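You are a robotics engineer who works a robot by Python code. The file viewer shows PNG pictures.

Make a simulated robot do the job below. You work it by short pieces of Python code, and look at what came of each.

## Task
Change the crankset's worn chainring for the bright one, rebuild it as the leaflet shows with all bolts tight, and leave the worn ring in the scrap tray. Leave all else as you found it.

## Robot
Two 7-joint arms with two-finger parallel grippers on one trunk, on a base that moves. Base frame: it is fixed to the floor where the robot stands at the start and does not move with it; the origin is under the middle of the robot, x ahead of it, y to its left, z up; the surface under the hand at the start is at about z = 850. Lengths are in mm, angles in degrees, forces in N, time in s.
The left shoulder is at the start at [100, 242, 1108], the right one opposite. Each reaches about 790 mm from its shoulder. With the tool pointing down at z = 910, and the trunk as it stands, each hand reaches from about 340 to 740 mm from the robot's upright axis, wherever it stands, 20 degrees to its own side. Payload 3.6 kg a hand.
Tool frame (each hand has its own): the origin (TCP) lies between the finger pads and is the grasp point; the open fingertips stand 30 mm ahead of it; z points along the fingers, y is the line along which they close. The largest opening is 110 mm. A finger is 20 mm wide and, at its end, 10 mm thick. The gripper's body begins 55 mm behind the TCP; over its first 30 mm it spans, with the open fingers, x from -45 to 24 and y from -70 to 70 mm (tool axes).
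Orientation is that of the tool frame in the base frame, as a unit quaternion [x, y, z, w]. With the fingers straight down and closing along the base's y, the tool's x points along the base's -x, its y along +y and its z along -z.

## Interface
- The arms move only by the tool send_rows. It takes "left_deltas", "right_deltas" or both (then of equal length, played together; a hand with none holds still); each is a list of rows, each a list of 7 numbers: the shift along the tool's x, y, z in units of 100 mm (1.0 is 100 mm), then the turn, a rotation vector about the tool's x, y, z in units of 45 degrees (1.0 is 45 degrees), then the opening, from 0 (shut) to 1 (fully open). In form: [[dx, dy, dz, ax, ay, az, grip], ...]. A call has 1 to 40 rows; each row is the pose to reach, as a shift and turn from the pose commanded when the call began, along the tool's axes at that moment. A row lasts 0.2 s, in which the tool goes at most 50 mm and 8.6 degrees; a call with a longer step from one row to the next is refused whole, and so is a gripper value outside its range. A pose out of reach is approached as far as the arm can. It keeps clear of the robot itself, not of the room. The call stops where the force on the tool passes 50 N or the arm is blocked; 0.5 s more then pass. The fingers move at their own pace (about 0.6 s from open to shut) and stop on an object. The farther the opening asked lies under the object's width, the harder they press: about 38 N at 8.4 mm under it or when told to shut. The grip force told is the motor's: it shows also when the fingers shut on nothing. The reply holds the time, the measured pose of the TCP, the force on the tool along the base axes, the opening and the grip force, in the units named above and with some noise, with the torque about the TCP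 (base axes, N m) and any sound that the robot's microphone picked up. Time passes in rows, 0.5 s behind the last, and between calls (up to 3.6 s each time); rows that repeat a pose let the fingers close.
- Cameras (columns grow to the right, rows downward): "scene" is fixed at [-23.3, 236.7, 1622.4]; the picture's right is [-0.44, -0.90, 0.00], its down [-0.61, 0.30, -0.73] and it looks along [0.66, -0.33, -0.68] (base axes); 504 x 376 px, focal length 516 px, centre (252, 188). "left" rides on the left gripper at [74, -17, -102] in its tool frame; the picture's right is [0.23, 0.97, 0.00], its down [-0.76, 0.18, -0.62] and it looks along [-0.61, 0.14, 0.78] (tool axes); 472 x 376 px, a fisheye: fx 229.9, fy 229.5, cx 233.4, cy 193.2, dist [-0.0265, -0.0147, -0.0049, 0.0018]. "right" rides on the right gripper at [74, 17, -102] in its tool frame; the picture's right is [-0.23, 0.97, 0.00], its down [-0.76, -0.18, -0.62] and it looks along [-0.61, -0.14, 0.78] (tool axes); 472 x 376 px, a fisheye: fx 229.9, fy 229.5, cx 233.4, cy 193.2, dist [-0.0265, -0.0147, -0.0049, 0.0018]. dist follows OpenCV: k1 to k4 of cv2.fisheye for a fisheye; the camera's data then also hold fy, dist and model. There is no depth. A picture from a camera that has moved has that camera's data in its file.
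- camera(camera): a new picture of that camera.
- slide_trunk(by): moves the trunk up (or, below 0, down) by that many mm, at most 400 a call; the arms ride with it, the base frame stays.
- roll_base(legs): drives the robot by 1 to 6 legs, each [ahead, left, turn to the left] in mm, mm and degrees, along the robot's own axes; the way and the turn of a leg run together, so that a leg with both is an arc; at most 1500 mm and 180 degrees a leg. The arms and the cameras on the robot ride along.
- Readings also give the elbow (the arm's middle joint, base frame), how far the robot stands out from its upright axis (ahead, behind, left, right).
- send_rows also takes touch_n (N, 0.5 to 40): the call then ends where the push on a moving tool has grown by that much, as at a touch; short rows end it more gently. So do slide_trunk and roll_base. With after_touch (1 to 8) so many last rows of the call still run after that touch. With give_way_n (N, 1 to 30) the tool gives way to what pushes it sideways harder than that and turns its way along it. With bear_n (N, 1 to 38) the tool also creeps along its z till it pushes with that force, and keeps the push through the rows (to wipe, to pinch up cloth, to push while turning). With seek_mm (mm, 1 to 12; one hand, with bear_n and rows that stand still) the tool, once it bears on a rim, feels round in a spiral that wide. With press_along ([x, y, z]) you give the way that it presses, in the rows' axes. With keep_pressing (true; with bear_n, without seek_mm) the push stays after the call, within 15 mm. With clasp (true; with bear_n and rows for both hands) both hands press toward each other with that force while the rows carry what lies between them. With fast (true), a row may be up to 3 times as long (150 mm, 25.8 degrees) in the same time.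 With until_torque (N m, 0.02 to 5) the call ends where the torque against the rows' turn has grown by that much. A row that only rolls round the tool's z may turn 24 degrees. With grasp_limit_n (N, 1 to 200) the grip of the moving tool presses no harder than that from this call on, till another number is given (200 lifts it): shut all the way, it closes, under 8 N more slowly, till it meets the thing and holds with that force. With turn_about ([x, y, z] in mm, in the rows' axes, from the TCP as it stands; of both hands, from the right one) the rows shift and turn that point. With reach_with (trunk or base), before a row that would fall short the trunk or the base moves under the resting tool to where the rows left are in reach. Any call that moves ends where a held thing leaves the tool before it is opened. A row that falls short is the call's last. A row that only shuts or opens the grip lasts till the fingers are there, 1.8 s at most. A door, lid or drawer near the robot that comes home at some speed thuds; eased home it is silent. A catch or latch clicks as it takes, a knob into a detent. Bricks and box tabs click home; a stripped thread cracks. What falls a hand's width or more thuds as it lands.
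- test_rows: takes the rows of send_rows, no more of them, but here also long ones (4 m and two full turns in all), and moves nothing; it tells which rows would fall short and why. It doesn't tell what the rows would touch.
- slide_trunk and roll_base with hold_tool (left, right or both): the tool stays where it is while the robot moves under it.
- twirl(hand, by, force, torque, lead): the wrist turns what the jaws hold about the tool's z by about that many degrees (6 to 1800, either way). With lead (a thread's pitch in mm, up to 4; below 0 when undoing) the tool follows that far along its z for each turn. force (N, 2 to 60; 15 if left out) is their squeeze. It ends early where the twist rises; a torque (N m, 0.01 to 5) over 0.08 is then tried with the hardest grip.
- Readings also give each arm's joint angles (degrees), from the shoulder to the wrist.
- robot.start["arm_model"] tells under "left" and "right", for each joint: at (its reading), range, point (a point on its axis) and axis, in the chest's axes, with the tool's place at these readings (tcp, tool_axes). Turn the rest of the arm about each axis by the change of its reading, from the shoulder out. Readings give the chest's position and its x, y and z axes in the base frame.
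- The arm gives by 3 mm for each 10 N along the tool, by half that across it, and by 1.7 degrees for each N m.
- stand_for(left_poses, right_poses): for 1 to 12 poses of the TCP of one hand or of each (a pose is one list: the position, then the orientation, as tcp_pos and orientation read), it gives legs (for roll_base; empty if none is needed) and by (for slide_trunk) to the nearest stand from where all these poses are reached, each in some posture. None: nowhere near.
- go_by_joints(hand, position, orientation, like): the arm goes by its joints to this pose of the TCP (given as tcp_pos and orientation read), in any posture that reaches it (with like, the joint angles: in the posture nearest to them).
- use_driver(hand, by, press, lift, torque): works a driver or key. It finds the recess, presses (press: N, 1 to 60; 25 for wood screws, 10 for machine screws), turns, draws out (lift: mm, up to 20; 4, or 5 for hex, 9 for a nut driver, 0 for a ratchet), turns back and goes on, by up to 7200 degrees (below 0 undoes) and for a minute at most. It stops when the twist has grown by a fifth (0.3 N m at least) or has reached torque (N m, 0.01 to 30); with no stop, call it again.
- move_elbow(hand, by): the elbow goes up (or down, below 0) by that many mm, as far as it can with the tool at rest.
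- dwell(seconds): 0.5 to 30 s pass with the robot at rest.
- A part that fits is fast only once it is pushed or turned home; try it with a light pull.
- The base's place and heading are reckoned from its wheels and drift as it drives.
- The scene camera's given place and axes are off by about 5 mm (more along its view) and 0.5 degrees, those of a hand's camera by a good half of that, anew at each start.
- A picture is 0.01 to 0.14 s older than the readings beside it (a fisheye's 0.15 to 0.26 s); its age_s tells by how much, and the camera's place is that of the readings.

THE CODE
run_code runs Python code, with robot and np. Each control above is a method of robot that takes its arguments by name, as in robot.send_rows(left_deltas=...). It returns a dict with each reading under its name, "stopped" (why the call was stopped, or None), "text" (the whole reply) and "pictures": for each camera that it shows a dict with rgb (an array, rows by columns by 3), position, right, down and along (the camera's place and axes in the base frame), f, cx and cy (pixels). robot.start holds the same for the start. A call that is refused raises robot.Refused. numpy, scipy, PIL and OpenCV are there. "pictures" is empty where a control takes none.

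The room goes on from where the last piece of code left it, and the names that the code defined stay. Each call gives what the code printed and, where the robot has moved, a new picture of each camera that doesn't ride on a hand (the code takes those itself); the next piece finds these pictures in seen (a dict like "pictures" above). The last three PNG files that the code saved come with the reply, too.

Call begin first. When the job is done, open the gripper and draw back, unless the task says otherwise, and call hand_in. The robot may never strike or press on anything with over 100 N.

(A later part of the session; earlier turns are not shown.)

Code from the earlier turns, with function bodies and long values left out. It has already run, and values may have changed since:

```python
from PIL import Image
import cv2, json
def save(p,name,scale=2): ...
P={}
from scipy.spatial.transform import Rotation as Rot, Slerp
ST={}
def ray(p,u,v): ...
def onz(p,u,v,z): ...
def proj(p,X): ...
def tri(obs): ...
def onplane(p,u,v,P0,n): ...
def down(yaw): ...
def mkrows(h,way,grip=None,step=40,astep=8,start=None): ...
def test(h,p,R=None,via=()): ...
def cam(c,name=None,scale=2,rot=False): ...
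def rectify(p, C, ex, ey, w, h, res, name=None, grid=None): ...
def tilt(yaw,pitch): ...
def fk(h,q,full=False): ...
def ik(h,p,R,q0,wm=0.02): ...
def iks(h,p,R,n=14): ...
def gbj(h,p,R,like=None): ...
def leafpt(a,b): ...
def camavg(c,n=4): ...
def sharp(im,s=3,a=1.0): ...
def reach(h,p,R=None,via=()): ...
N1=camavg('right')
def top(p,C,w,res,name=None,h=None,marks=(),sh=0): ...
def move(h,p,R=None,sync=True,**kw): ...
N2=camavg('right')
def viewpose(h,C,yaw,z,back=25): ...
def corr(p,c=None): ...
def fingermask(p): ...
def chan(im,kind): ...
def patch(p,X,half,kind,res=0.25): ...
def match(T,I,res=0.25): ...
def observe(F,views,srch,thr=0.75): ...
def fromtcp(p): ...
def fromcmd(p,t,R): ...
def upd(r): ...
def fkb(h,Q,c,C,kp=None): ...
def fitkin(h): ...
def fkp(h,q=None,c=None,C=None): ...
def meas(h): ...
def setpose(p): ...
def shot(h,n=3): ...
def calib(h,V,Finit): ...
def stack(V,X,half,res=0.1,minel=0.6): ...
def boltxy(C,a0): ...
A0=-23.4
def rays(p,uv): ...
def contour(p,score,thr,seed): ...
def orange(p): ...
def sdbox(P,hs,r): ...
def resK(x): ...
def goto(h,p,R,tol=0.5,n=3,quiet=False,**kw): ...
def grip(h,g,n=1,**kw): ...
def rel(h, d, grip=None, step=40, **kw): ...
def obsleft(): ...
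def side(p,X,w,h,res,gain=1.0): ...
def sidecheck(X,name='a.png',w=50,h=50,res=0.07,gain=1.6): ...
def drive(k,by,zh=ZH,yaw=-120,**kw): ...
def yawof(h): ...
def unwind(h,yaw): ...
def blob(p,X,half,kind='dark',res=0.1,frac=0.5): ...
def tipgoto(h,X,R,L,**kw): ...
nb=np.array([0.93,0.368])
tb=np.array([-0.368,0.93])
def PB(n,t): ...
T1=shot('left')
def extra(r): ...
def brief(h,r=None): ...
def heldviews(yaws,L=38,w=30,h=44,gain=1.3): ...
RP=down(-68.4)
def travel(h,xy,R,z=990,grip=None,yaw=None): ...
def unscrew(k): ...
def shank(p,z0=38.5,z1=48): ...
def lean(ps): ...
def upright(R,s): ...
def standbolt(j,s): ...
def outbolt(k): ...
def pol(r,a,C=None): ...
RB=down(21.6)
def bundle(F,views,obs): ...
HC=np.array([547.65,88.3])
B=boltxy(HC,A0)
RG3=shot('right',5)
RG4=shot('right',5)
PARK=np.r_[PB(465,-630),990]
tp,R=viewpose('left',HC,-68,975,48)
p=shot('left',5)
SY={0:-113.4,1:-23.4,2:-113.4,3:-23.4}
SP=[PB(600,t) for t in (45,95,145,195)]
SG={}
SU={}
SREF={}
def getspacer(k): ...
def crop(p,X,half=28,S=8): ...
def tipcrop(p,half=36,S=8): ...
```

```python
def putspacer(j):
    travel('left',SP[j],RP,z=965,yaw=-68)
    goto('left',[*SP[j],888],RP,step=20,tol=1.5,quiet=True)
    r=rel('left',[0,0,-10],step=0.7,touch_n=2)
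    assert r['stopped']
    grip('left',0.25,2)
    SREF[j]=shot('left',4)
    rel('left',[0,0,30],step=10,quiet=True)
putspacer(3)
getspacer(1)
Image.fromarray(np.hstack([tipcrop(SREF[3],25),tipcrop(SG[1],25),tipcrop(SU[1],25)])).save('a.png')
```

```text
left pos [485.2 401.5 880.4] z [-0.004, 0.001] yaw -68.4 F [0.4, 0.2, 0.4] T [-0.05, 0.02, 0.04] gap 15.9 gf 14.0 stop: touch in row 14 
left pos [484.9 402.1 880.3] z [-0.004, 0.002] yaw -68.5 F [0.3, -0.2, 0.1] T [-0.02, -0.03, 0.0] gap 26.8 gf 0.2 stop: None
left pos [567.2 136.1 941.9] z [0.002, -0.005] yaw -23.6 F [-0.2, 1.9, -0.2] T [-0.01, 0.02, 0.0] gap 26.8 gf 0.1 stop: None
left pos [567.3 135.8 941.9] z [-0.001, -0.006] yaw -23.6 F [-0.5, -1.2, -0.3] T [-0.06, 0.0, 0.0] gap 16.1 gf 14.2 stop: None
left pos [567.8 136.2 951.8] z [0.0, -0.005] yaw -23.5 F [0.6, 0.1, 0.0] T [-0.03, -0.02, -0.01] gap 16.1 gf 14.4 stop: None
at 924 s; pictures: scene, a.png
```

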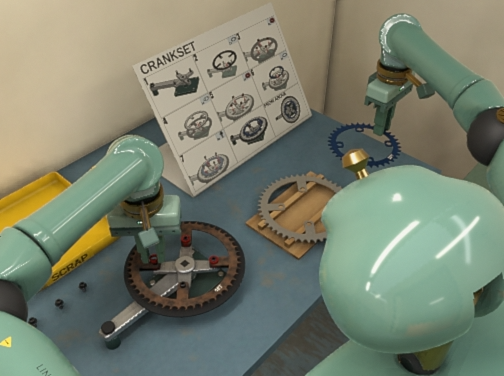

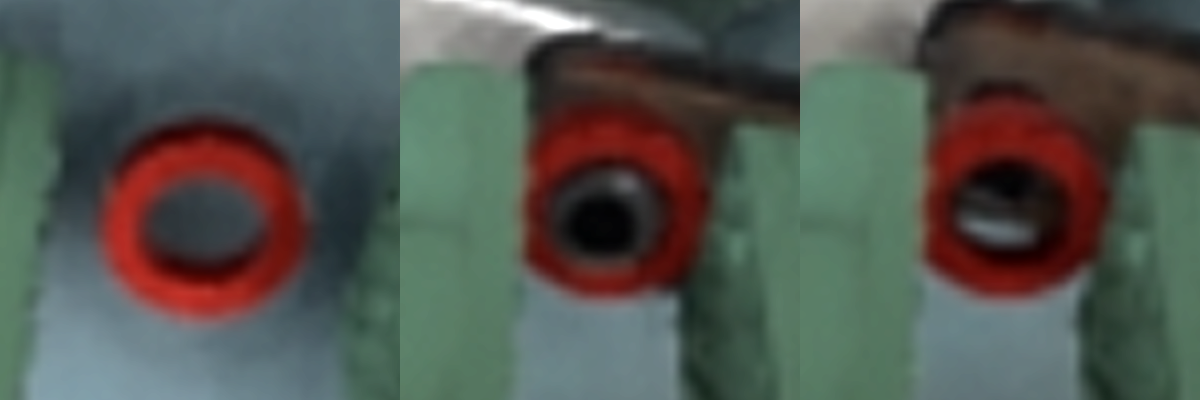

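```python
putspacer(2)
getspacer(0); assert 14<ST['left_finger_gap']<18
putspacer(1)
getspacer(3); assert 14<ST['left_finger_gap']<18
putspacer(0)
Image.fromarray(np.vstack([np.hstack([tipcrop(SREF[j],25,6) for j in range(4)]),np.hstack([tipcrop(SG[j],25,6) for j in range(4)]),np.hstack([tipcrop(SU[j],25,6) for j in range(4)])])).save('a.png')
tp,R=viewpose('left',HC,-68,975,48)
travel('left',tp,R,z=975); move('left',tp,R,grip=1.0,quiet=True,hold=2)
p=shot('left',5); U3=p
top(corr(p),[*HC,909.6],230,0.2,'b.png',sh=4,marks=[(*b,0) for b in B]);
```

```text
left pos [503.2 356.7 881.5] z [-0.002, 0.001] yaw -68.1 F [0.3, 0.1, 0.0] T [0.0, 0.01, -0.01] gap 16.1 gf 13.8 stop: touch in row 12 
left pos [503.9 355.5 880.8] z [-0.004, 0.001] yaw -68.2 F [0.2, 0.4, -0.3] T [-0.02, 0.02, 0.02] gap 28.0 gf 0.0 stop: None
left pos [595.1  67.5 941. ] z [0.0, 0.0] yaw -113.4 F [0.4, 0.3, 0.6] T [0.01, -0.01, -0.01] gap 28.0 gf 0.1 stop: None
left pos [595.2  67.4 941.3] z [0.004, -0.004] yaw -113.4 F [-2.1, -0.7, 0.0] T [0.0, 0.02, -0.03] gap 15.8 gf 12.3 stop: None
left pos [595.3  67.3 950.3] z [0.006, -0.003] yaw -113.4 F [0.0, -0.2, 0.4] T [0.03, -0.01, 0.02] gap 15.8 gf 13.0 stop: None
left pos [523.1 309.1 879.9] z [-0.004, -0.006] yaw -68.2 F [-0.1, 0.6, 2.4] T [0.0, 0.0, -0.01] gap 15.8 gf 12.6 stop: touch in row 13 
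left pos [522.8 309.5 880.6] z [-0.003, -0.006] yaw -68.3 F [-0.3, -0.1, -0.6] T [0.03, 0.0, 0.01] gap 28.1 gf 0.1 stop: None
left pos [526.4  40.8 940.7] z [0.001, -0.001] yaw -23.3 F [0.3, 0.3, -0.8] T [0.0, 0.0, -0.02] gap 28.1 gf 0.0 stop: None
left pos [526.2  40.6 941.1] z [0.003, 0.005] yaw -23.3 F [1.5, -1.2, 1.8] T [-0.04, 0.0, 0.06] gap 15.8 gf 13.2 stop: None
left pos [526.6  41.2 951.1] z [0.004, 0.005] yaw -23.2 F [0.4, -0.3, -0.8] T [-0.01, 0.01, -0.01] gap 15.8 gf 13.3 stop: None
left pos [541.2 262.6 881.5] z [-0.001, -0.001] yaw -68.7 F [-0.1, 0.4, -1.2] T [-0.03, -0.02, -0.01] gap 15.8 gf 13.0 stop: touch in row 15 
left pos [540.7 262.3 880.6] z [-0.002, -0.001] yaw -68.6 F [0.2, 0.2, 0.3] T [0.0, 0.0, 0.0] gap 27.1 gf 0.1 stop: None
at 986 s; pictures: scene, a.png, b.png
```

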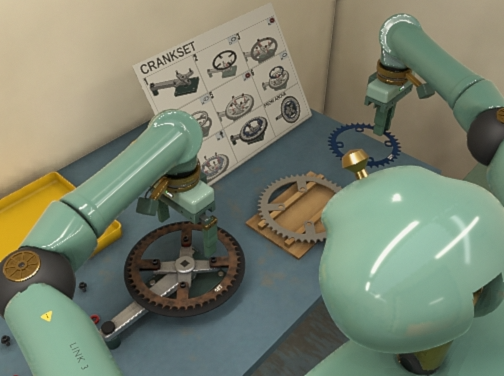

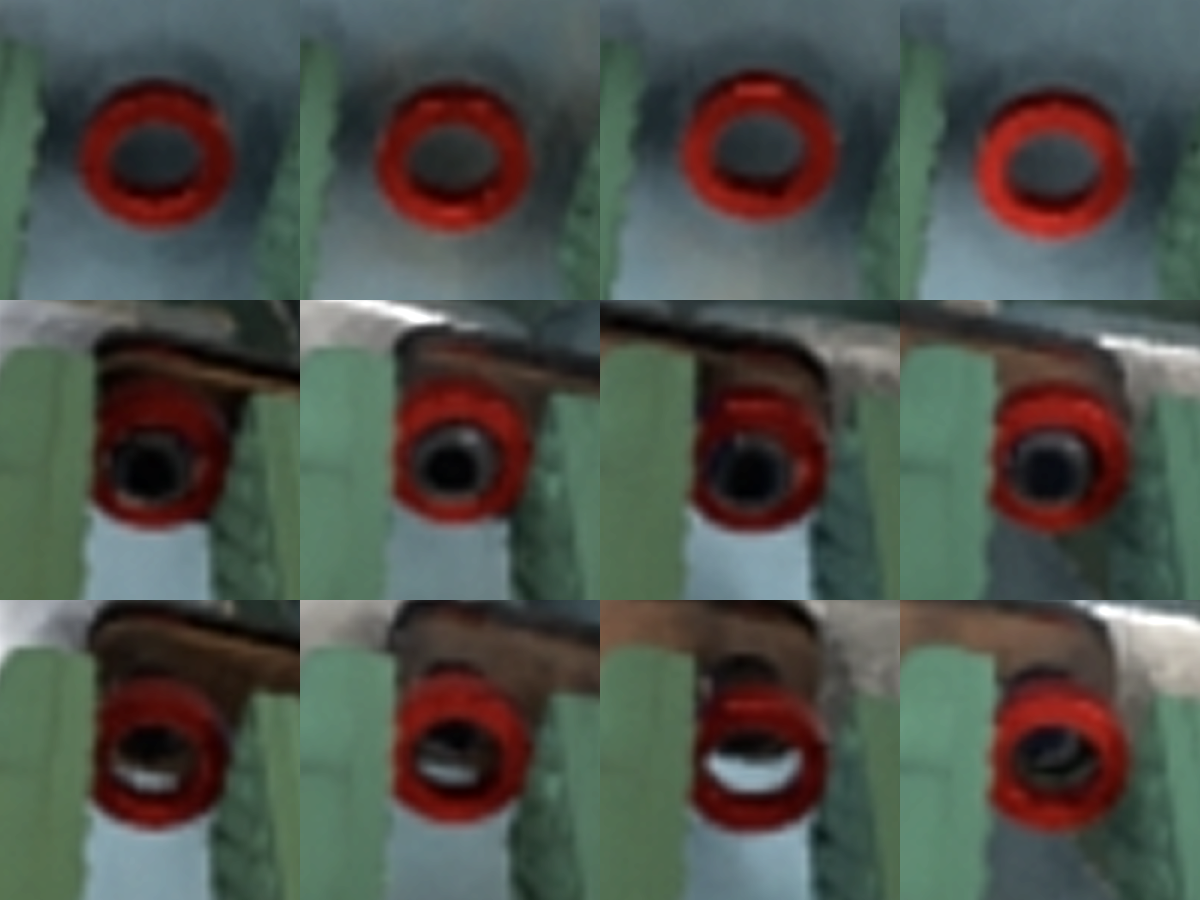

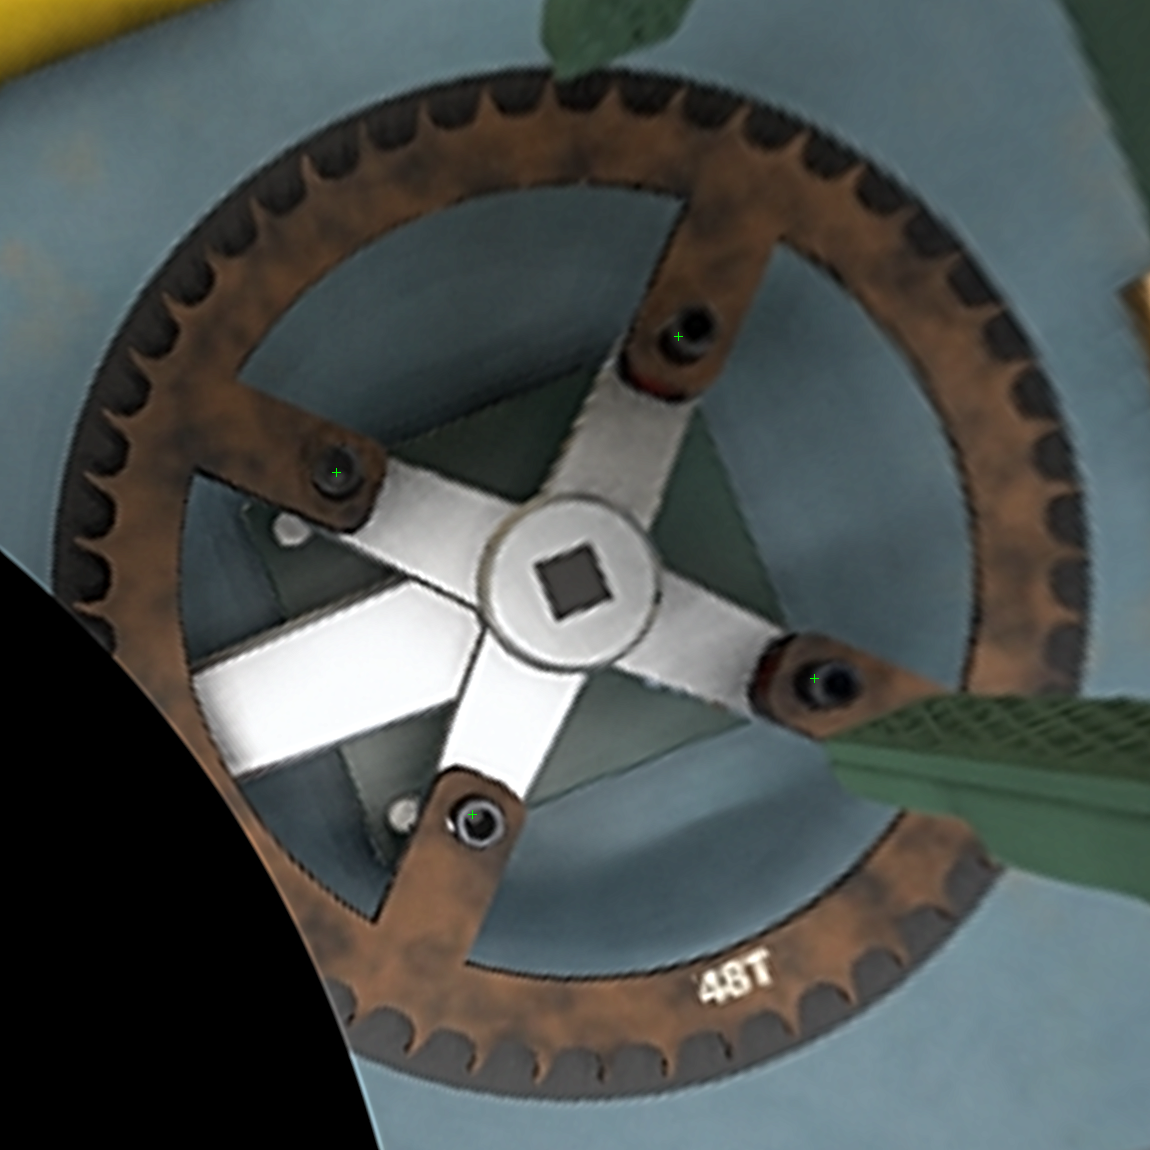

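```python
q=corr(T1)
def nt(X): return np.array([X[:2]@nb,X[:2]@tb])
sc=P['scene']
cs=[tri([(q,*proj(q,[700+(500-v)*0.6,280+(500-u)*0.6,850])),(s,a,b)]) for (u,v,s,a,b) in[(716,440,sc,302/2.5,566/2.5)]]
print(cs,[nt(c[0]) for c in cs])
for u,v in[(716,440),(292,600),(138,195),(320,620),(700,478)]:
    X=onz(q,*proj(q,[700+(500-v)*0.6,280+(500-u)*0.6,850]),875); print(X,nt(X))
print(nt(onz(sc,138/2.5,432/2.5,875)))
for N in (N1,N2): N['hand']='right'
def holes(p,C,z,a0=-23.4):
    out=[]
    for b in boltxy(C,a0):
        out.append(blob(p,[*b,z],8,kind=lambda im:im[...,0]-im[...,2]))
    return out
NC=np.array([606,-199.5])
GW=pol(89,111.6); GN=pol(89,111.6,NC)
for yw in(21.6,-158.4):
    print(yw); reach('left',[*GN,900],down(yw),via=[(np.r_[GW,980],down(yw)),(np.r_[GN,980],down(yw))])
print('tray')
reach('left',[*PB(769,10),884],down(-68.4),via=[(np.r_[PB(769,10),950],down(-68.4))])
print(robot.stand_for(left_poses=[[*PB(769,10),884,*down(-68.4).as_quat()],[*PB(769,10),950,*down(-68.4).as_quat()]])['text'])
```

```text
[(array([726.86, 157.83, 863.87]), [array([ 1. , -0.7]), array([ 0.4, -0.9])])] [array([ 734.06, -120.7 ])]
[722.22 160.67 875.  ] [ 730.8  -116.35]
[633.87 394.81 875.  ] [734.79 133.91]
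[857.51 479.85 875.  ] [974.07 130.69]
[622.83 379.35 875.  ] [718.83 123.59]
[701.24 169.51 875.  ] [ 714.53 -100.41]
[ 959.67 -115.93]
21.6
-158.4
tray
NOT IN REACH: left hand would fall short: row 3, 4 (row 3: the arm is stretched; short by 14.0 mm and 0.0 degrees; the last pose is in reach with the trunk moved by -150.0 mm; with reach_with the robot looks for a place from which the rows are in reach)
legs: [[150.0, 0.0, 0.0]]
by: 0.0
at 986 s; pictures: scene
```

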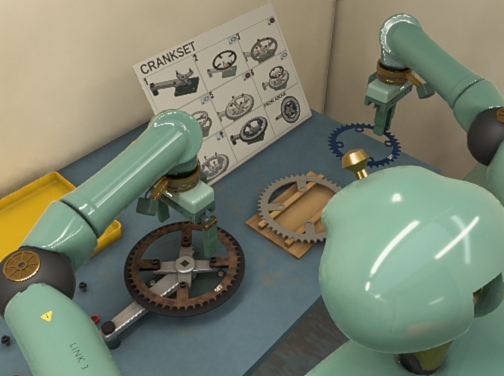

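```python
TC=PB(846,5); print(TC)
for d,a,pt in[(0,6,0),(6,6,0),(0,6,3),(5,10,3)]:
    c=TC-d*np.array([np.cos(np.radians(a)),np.sin(np.radians(a))]); g=pol(89,a+180,c)
    R=Rot.from_rotvec(-np.radians(pt)*np.array([-np.sin(np.radians(a)),np.cos(np.radians(a)),0]))*down(a+90)
    print(d,a,pt,g,nt(g),reach('left',[*g,885],R,via=[(np.r_[GW,980],down(21.6)),(np.r_[g,950],R)]))
```

```text
[784.94 315.98]
0 6 0 [696.43 306.67] [760.53  28.92] True
6 6 0 [690.46 306.05] [754.75  30.54] True
0 6 3 [696.43 306.67] [760.53  28.92] True
5 10 3 [692.37 299.66] [754.18  23.89] True
at 986 s; pictures: scene
```

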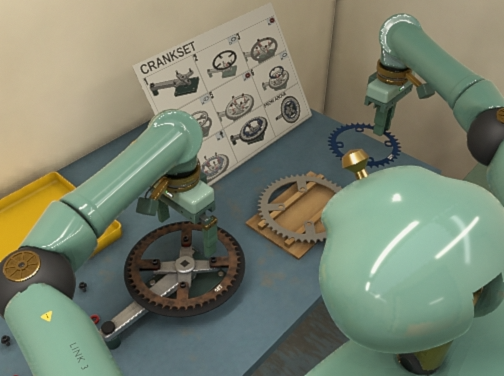

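```python
RW=down(21.6); GW=pol(89.9,111.6)
travel('left',GW,RW,z=975,grip=0.3,yaw=21.6)
goto('left',[*GW,946],RW,step=15,tol=0.7)
p=shot('left'); save(p,'a.png',2.5); WG0=p
r=goto('left',[*GW,935.0],RW,step=2,touch_n=3,tol=0.6)
WG1=shot('left',4); save(WG1,'b.png',2.5); print(ST['left_joint angles'])
```

```text
left pos [514.7 172.1 946. ] z [0.003, -0.002] yaw 21.7 F [-0.7, -0.5, 0.2] T [-0.01, -0.03, 0.02] gap 33.6 gf 0.0 stop: None
left pos [514.4 171.8 935.1] z [0.001, -0.0] yaw 21.6 F [-0.4, 0.2, -0.5] T [0.0, -0.03, -0.02] gap 33.6 gf 0.0 stop: None
[119.7, 37.8, -107.9, 103.1, 130.0, -95.5, 112.7]
at 994 s; pictures: scene, a.png, b.png
```

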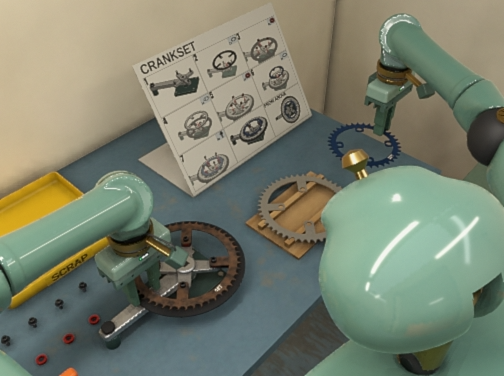

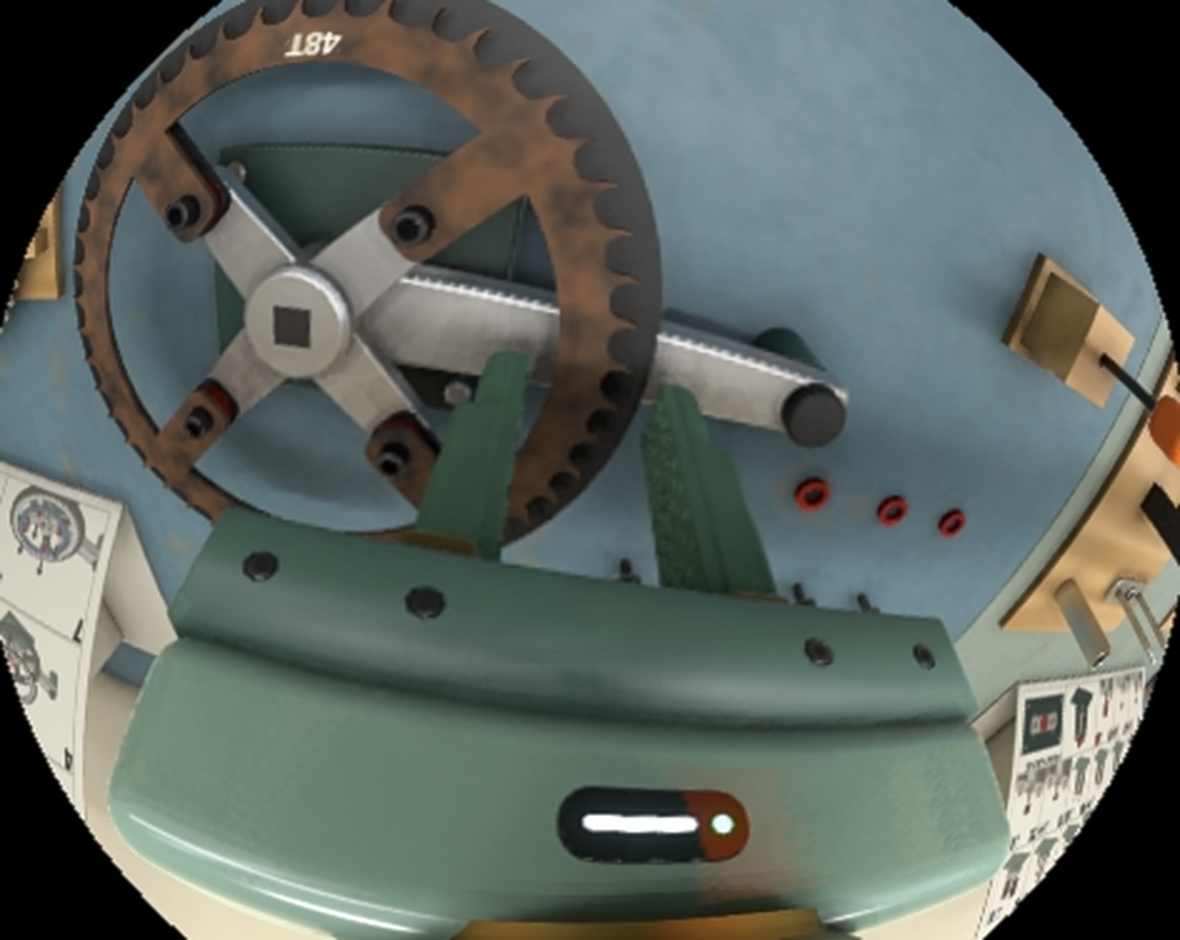

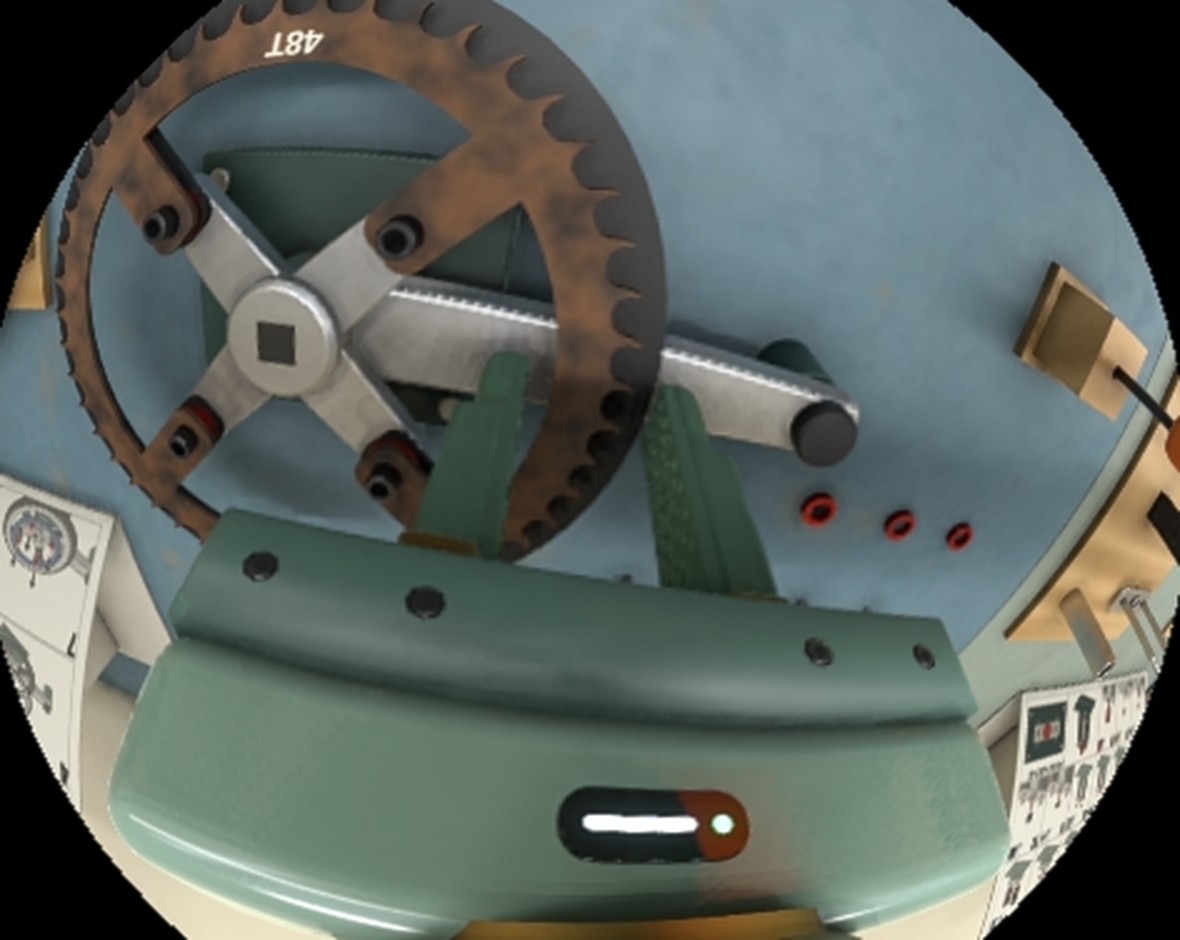

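```python
grip('left',0.0,2,grasp_limit_n=6)
grip('left',0.0,3,grasp_limit_n=200)
r=upd(robot.dwell(seconds=1.0)); brief('left')
WG2=shot('left',5); save(WG2,'a.png',2.5); print(WG2['T'])
```

```text
left pos [514.5 171.3 935.1] z [0.003, 0.004] yaw 21.5 F [0.0, -0.4, 0.8] T [-0.06, -0.03, -0.05] gap 20.9 gf 7.6 stop: None
left pos [514.1 171.4 935.1] z [0.0, 0.005] yaw 21.3 F [0.0, 0.1, -0.1] T [0.01, 0.0, -0.1] gap 19.9 gf 35.9 stop: None
left pos [514.5 171.7 935.3] z [0.001, 0.006] yaw 21.3 F [-0.5, -1.2, -0.6] T [0.03, -0.01, -0.09] gap 19.9 gf 36.2 stop: None
[514.45 171.9  935.42]
at 998 s; pictures: scene, a.png
```

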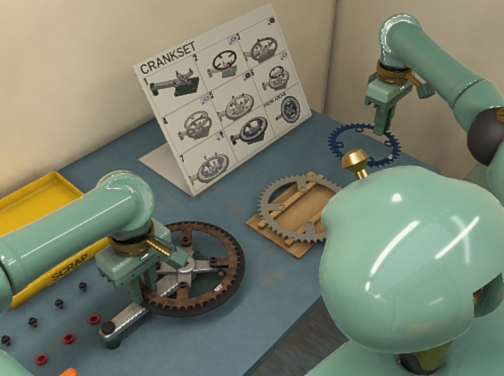

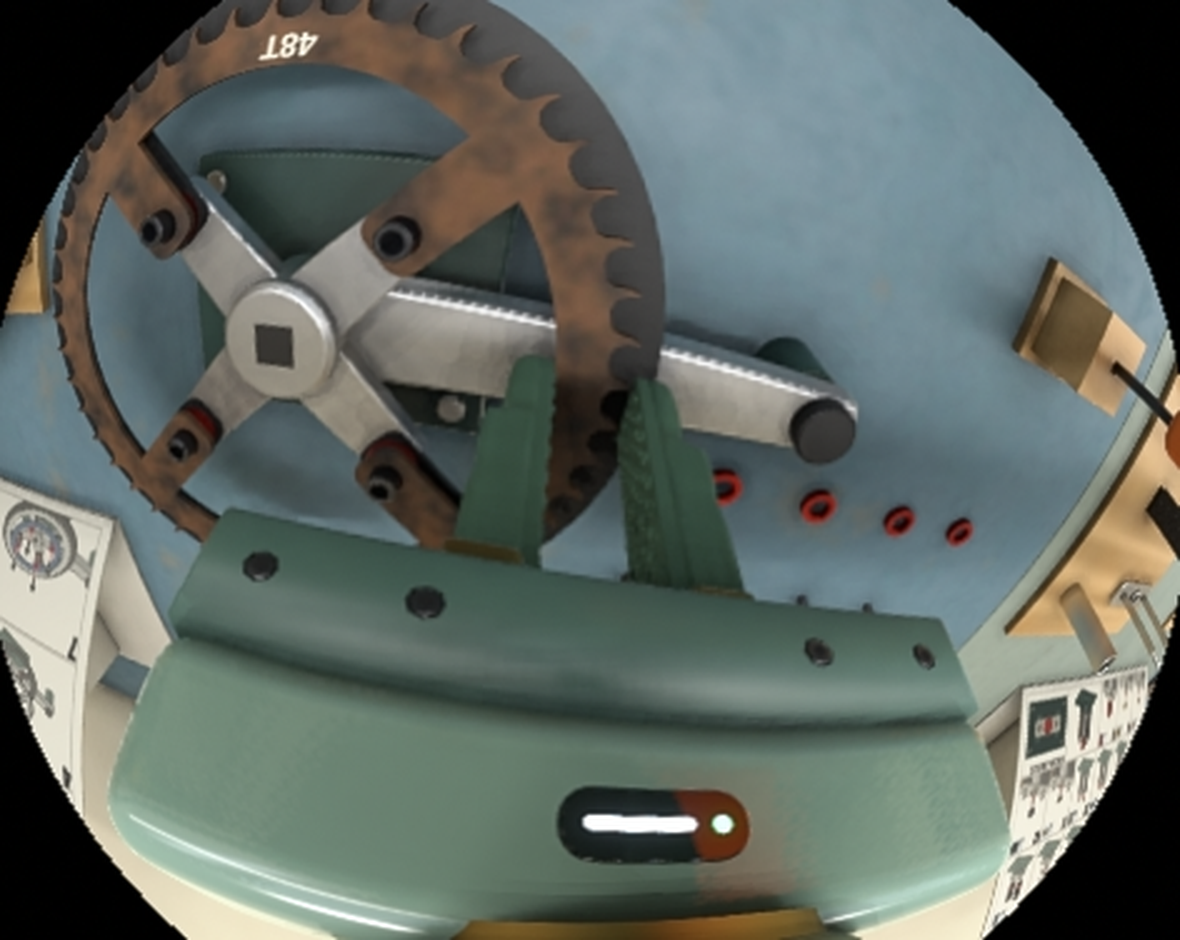

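```python
rel('left',[0,0,4],step=0.5,touch_n=5,hold=2)
WG3=shot('left',4)
rel('left',[0,0,6],step=0.5,touch_n=5,hold=2)
WG4=shot('left',5); save(WG4,'a.png',2.5); print(WG4['T'])
```

```text
left pos [514.1 171.7 939.1] z [-0.0, 0.007] yaw 21.2 F [0.7, -1.5, -1.8] T [0.07, 0.09, -0.1] gap 19.9 gf 35.9 stop: None
left pos [514.4 171.5 946.1] z [0.002, 0.007] yaw 21.4 F [-0.4, 0.4, 0.0] T [0.07, 0.05, -0.01] gap 19.9 gf 35.8 stop: None
[514.82 171.86 946.26]
at 1004 s; pictures: scene, a.png
```

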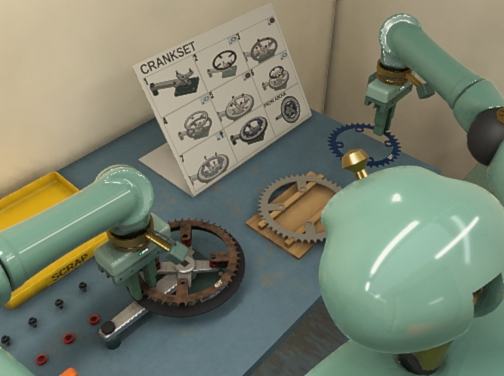

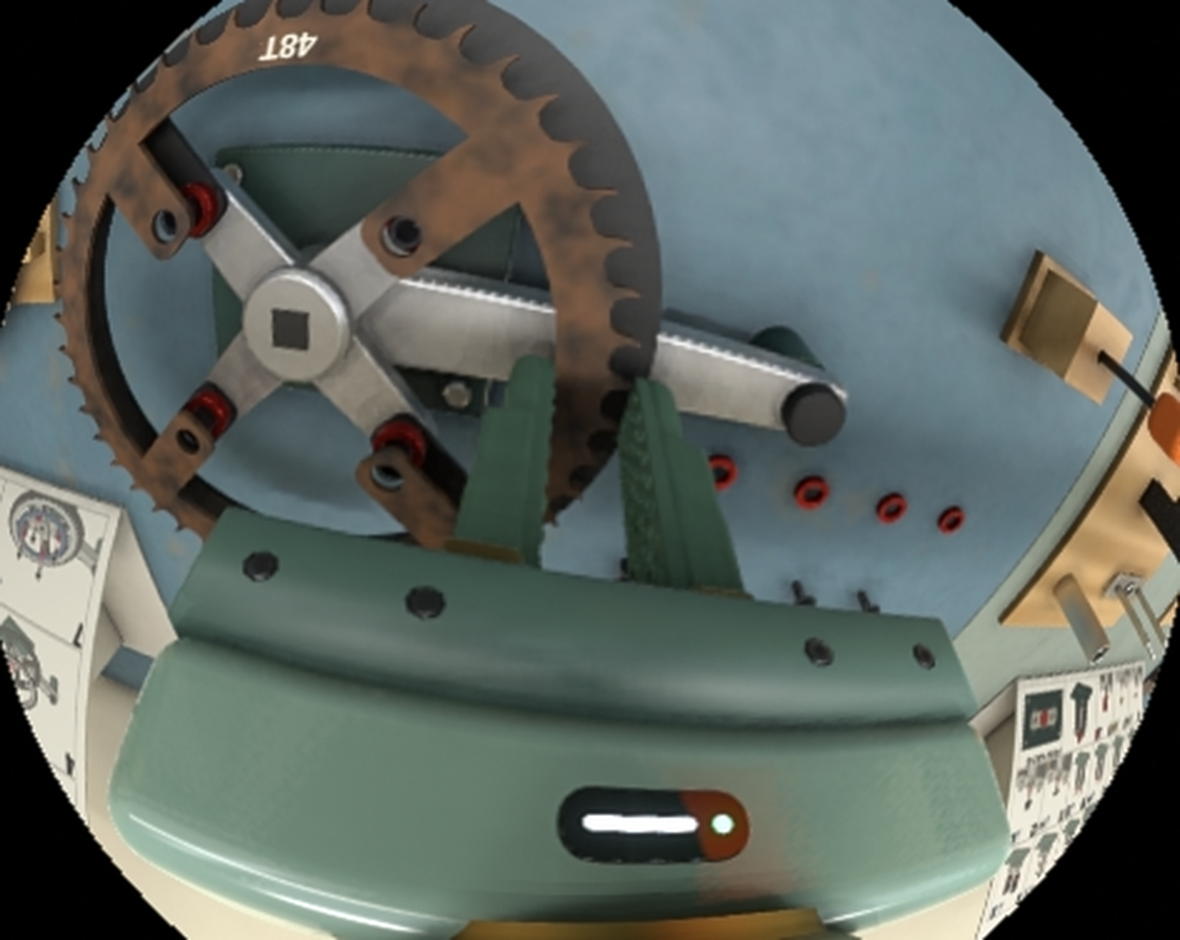

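```python
rel('left',[0,0,10],step=3,quiet=True); WG5=shot('left',5)
rel('left',[0,0,25],step=8,quiet=True)
c=TC-2*np.array([np.cos(np.radians(6)),np.sin(np.radians(6))]); g=pol(89.9,186,c); RT=down(96)
via=[(np.array([590,290,980.]),down(21.6)),(np.array([620,300,980.]),RT)]
if reach('left',[*g,945],RT,via=via):
    move('left',[*g,945],RT,via=via,step=25,astep=6)
p=shot('left'); save(p,'a.png',2.5)
top(corr(p),[*TC,870],340,0.34,'b.png',marks=[(*c,0,101)]);
```

```text
left pos [694.1 305.  946.1] z [0.002, 0.002] yaw 95.9 F [0.1, -0.2, -1.0] T [0.0, 0.06, 0.01] gap 19.9 gf 35.9 stop: None
at 1013 s; pictures: scene, a.png, b.png
```

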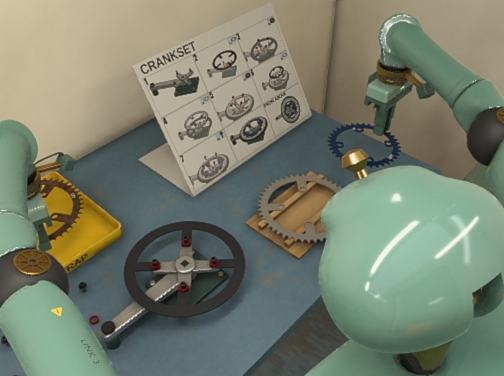

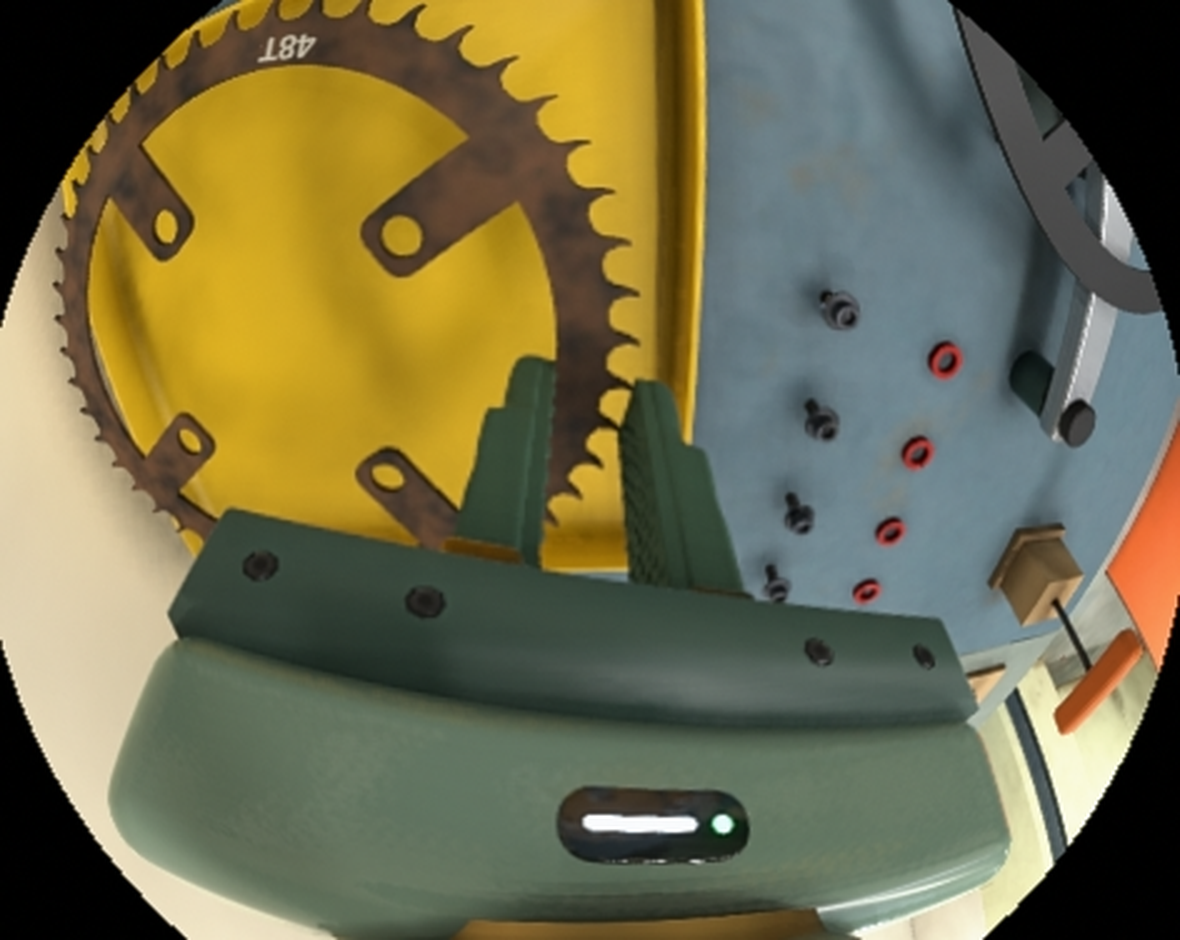

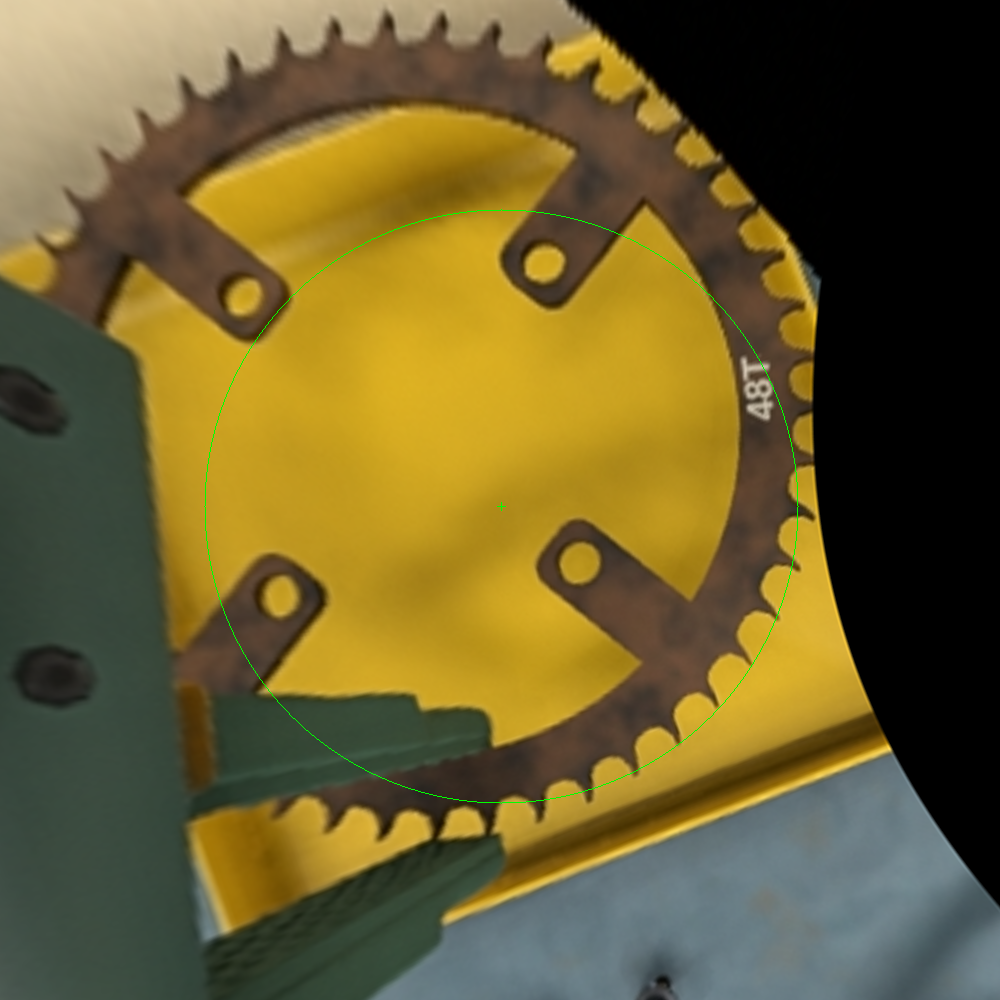

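```python
WREF=shot('left',5)
g2=g+2*nb
if reach('left',[*g2,883],RT):
    goto('left',[*g2,915],RT,step=10,tol=1.5,touch_n=4)
    r=rel('left',[0,0,-36],step=1.5,touch_n=2.5)
p=shot('left'); save(p,'a.png',2)
```

```text
left pos [695.7 307.3 914.8] z [-0.005, -0.001] yaw 95.7 F [-0.3, 0.5, -0.4] T [0.01, 0.09, 0.02] gap 19.9 gf 36.4 stop: None
left pos [694.7 306.6 884.7] z [-0.006, -0.001] yaw 95.7 F [0.4, -0.9, -0.9] T [0.02, 0.04, 0.01] gap 19.9 gf 35.7 stop: touch in row 23
at 1022 s; pictures: scene, a.png
```

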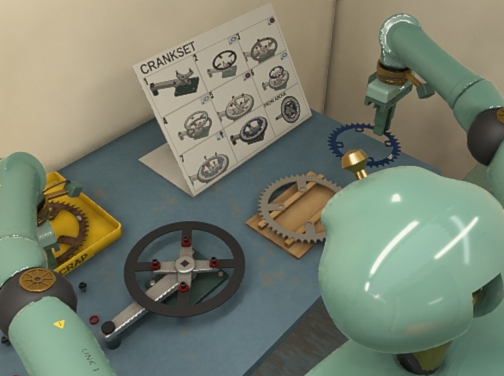

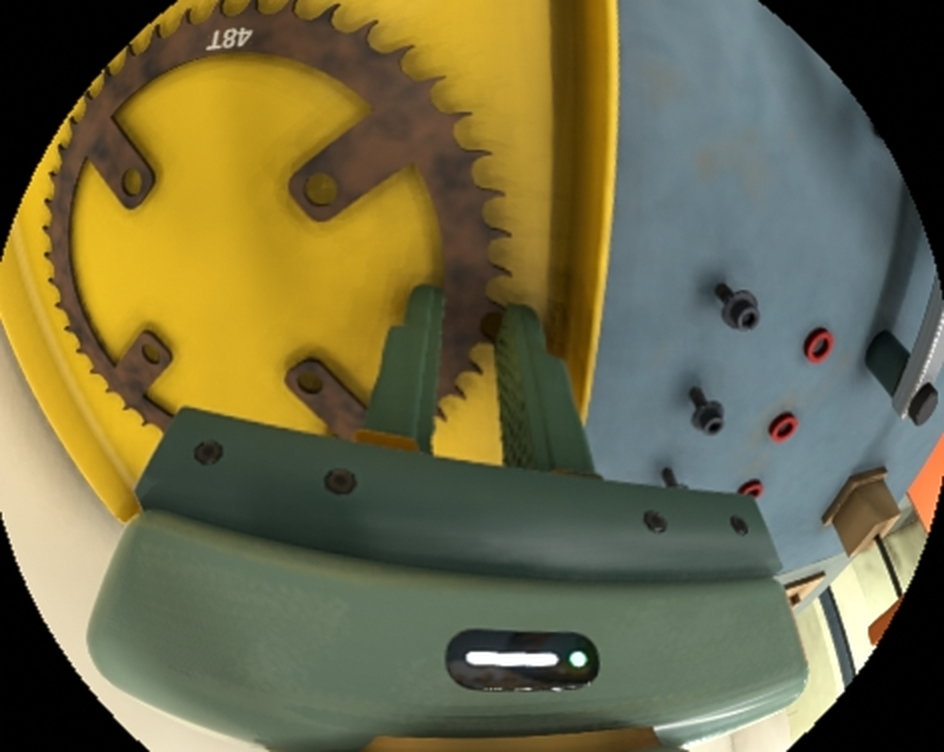

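```python
grip('left',0.245,3)
rel('left',[0,0,45],step=5,touch_n=5)
p=shot('left'); save(p,'a.png',2)
move('left',[640,300,985],RT,quiet=True)
move('left',[540,170,990],RW,quiet=True,grip=0.3)
move('left',[*GN,960],RW,quiet=True,via=[(np.r_[GN,990],RW)],hold=1); brief('left')
p=shot('left',4); NG0=p; save(p,'b.png',2.5)
top(corr(p),[*NC,875],240,0.22,'c.png',marks=[(*b,0) for b in boltxy(NC,A0)]+[(*GN,0)]);
```

```text
left pos [695.4 306.1 885.1] z [-0.004, -0.001] yaw 95.6 F [0.2, -1.2, 1.6] T [0.03, -0.03, -0.01] gap 27.0 gf 0.4 stop: None
left pos [695.3 306.6 929. ] z [-0.004, -0.001] yaw 95.7 F [0.4, 0.2, -0.3] T [0.03, 0.01, 0.0] gap 27.0 gf 0.0 stop: None
left pos [ 572.8 -116.5  962.5] z [-0.003, -0.005] yaw 21.7 F [-0.4, -0.2, 0.2] T [-0.02, -0.01, -0.01] gap 33.0 gf 0.0 stop: None
at 1032 s; pictures: scene, a.png, b.png, c.png
```

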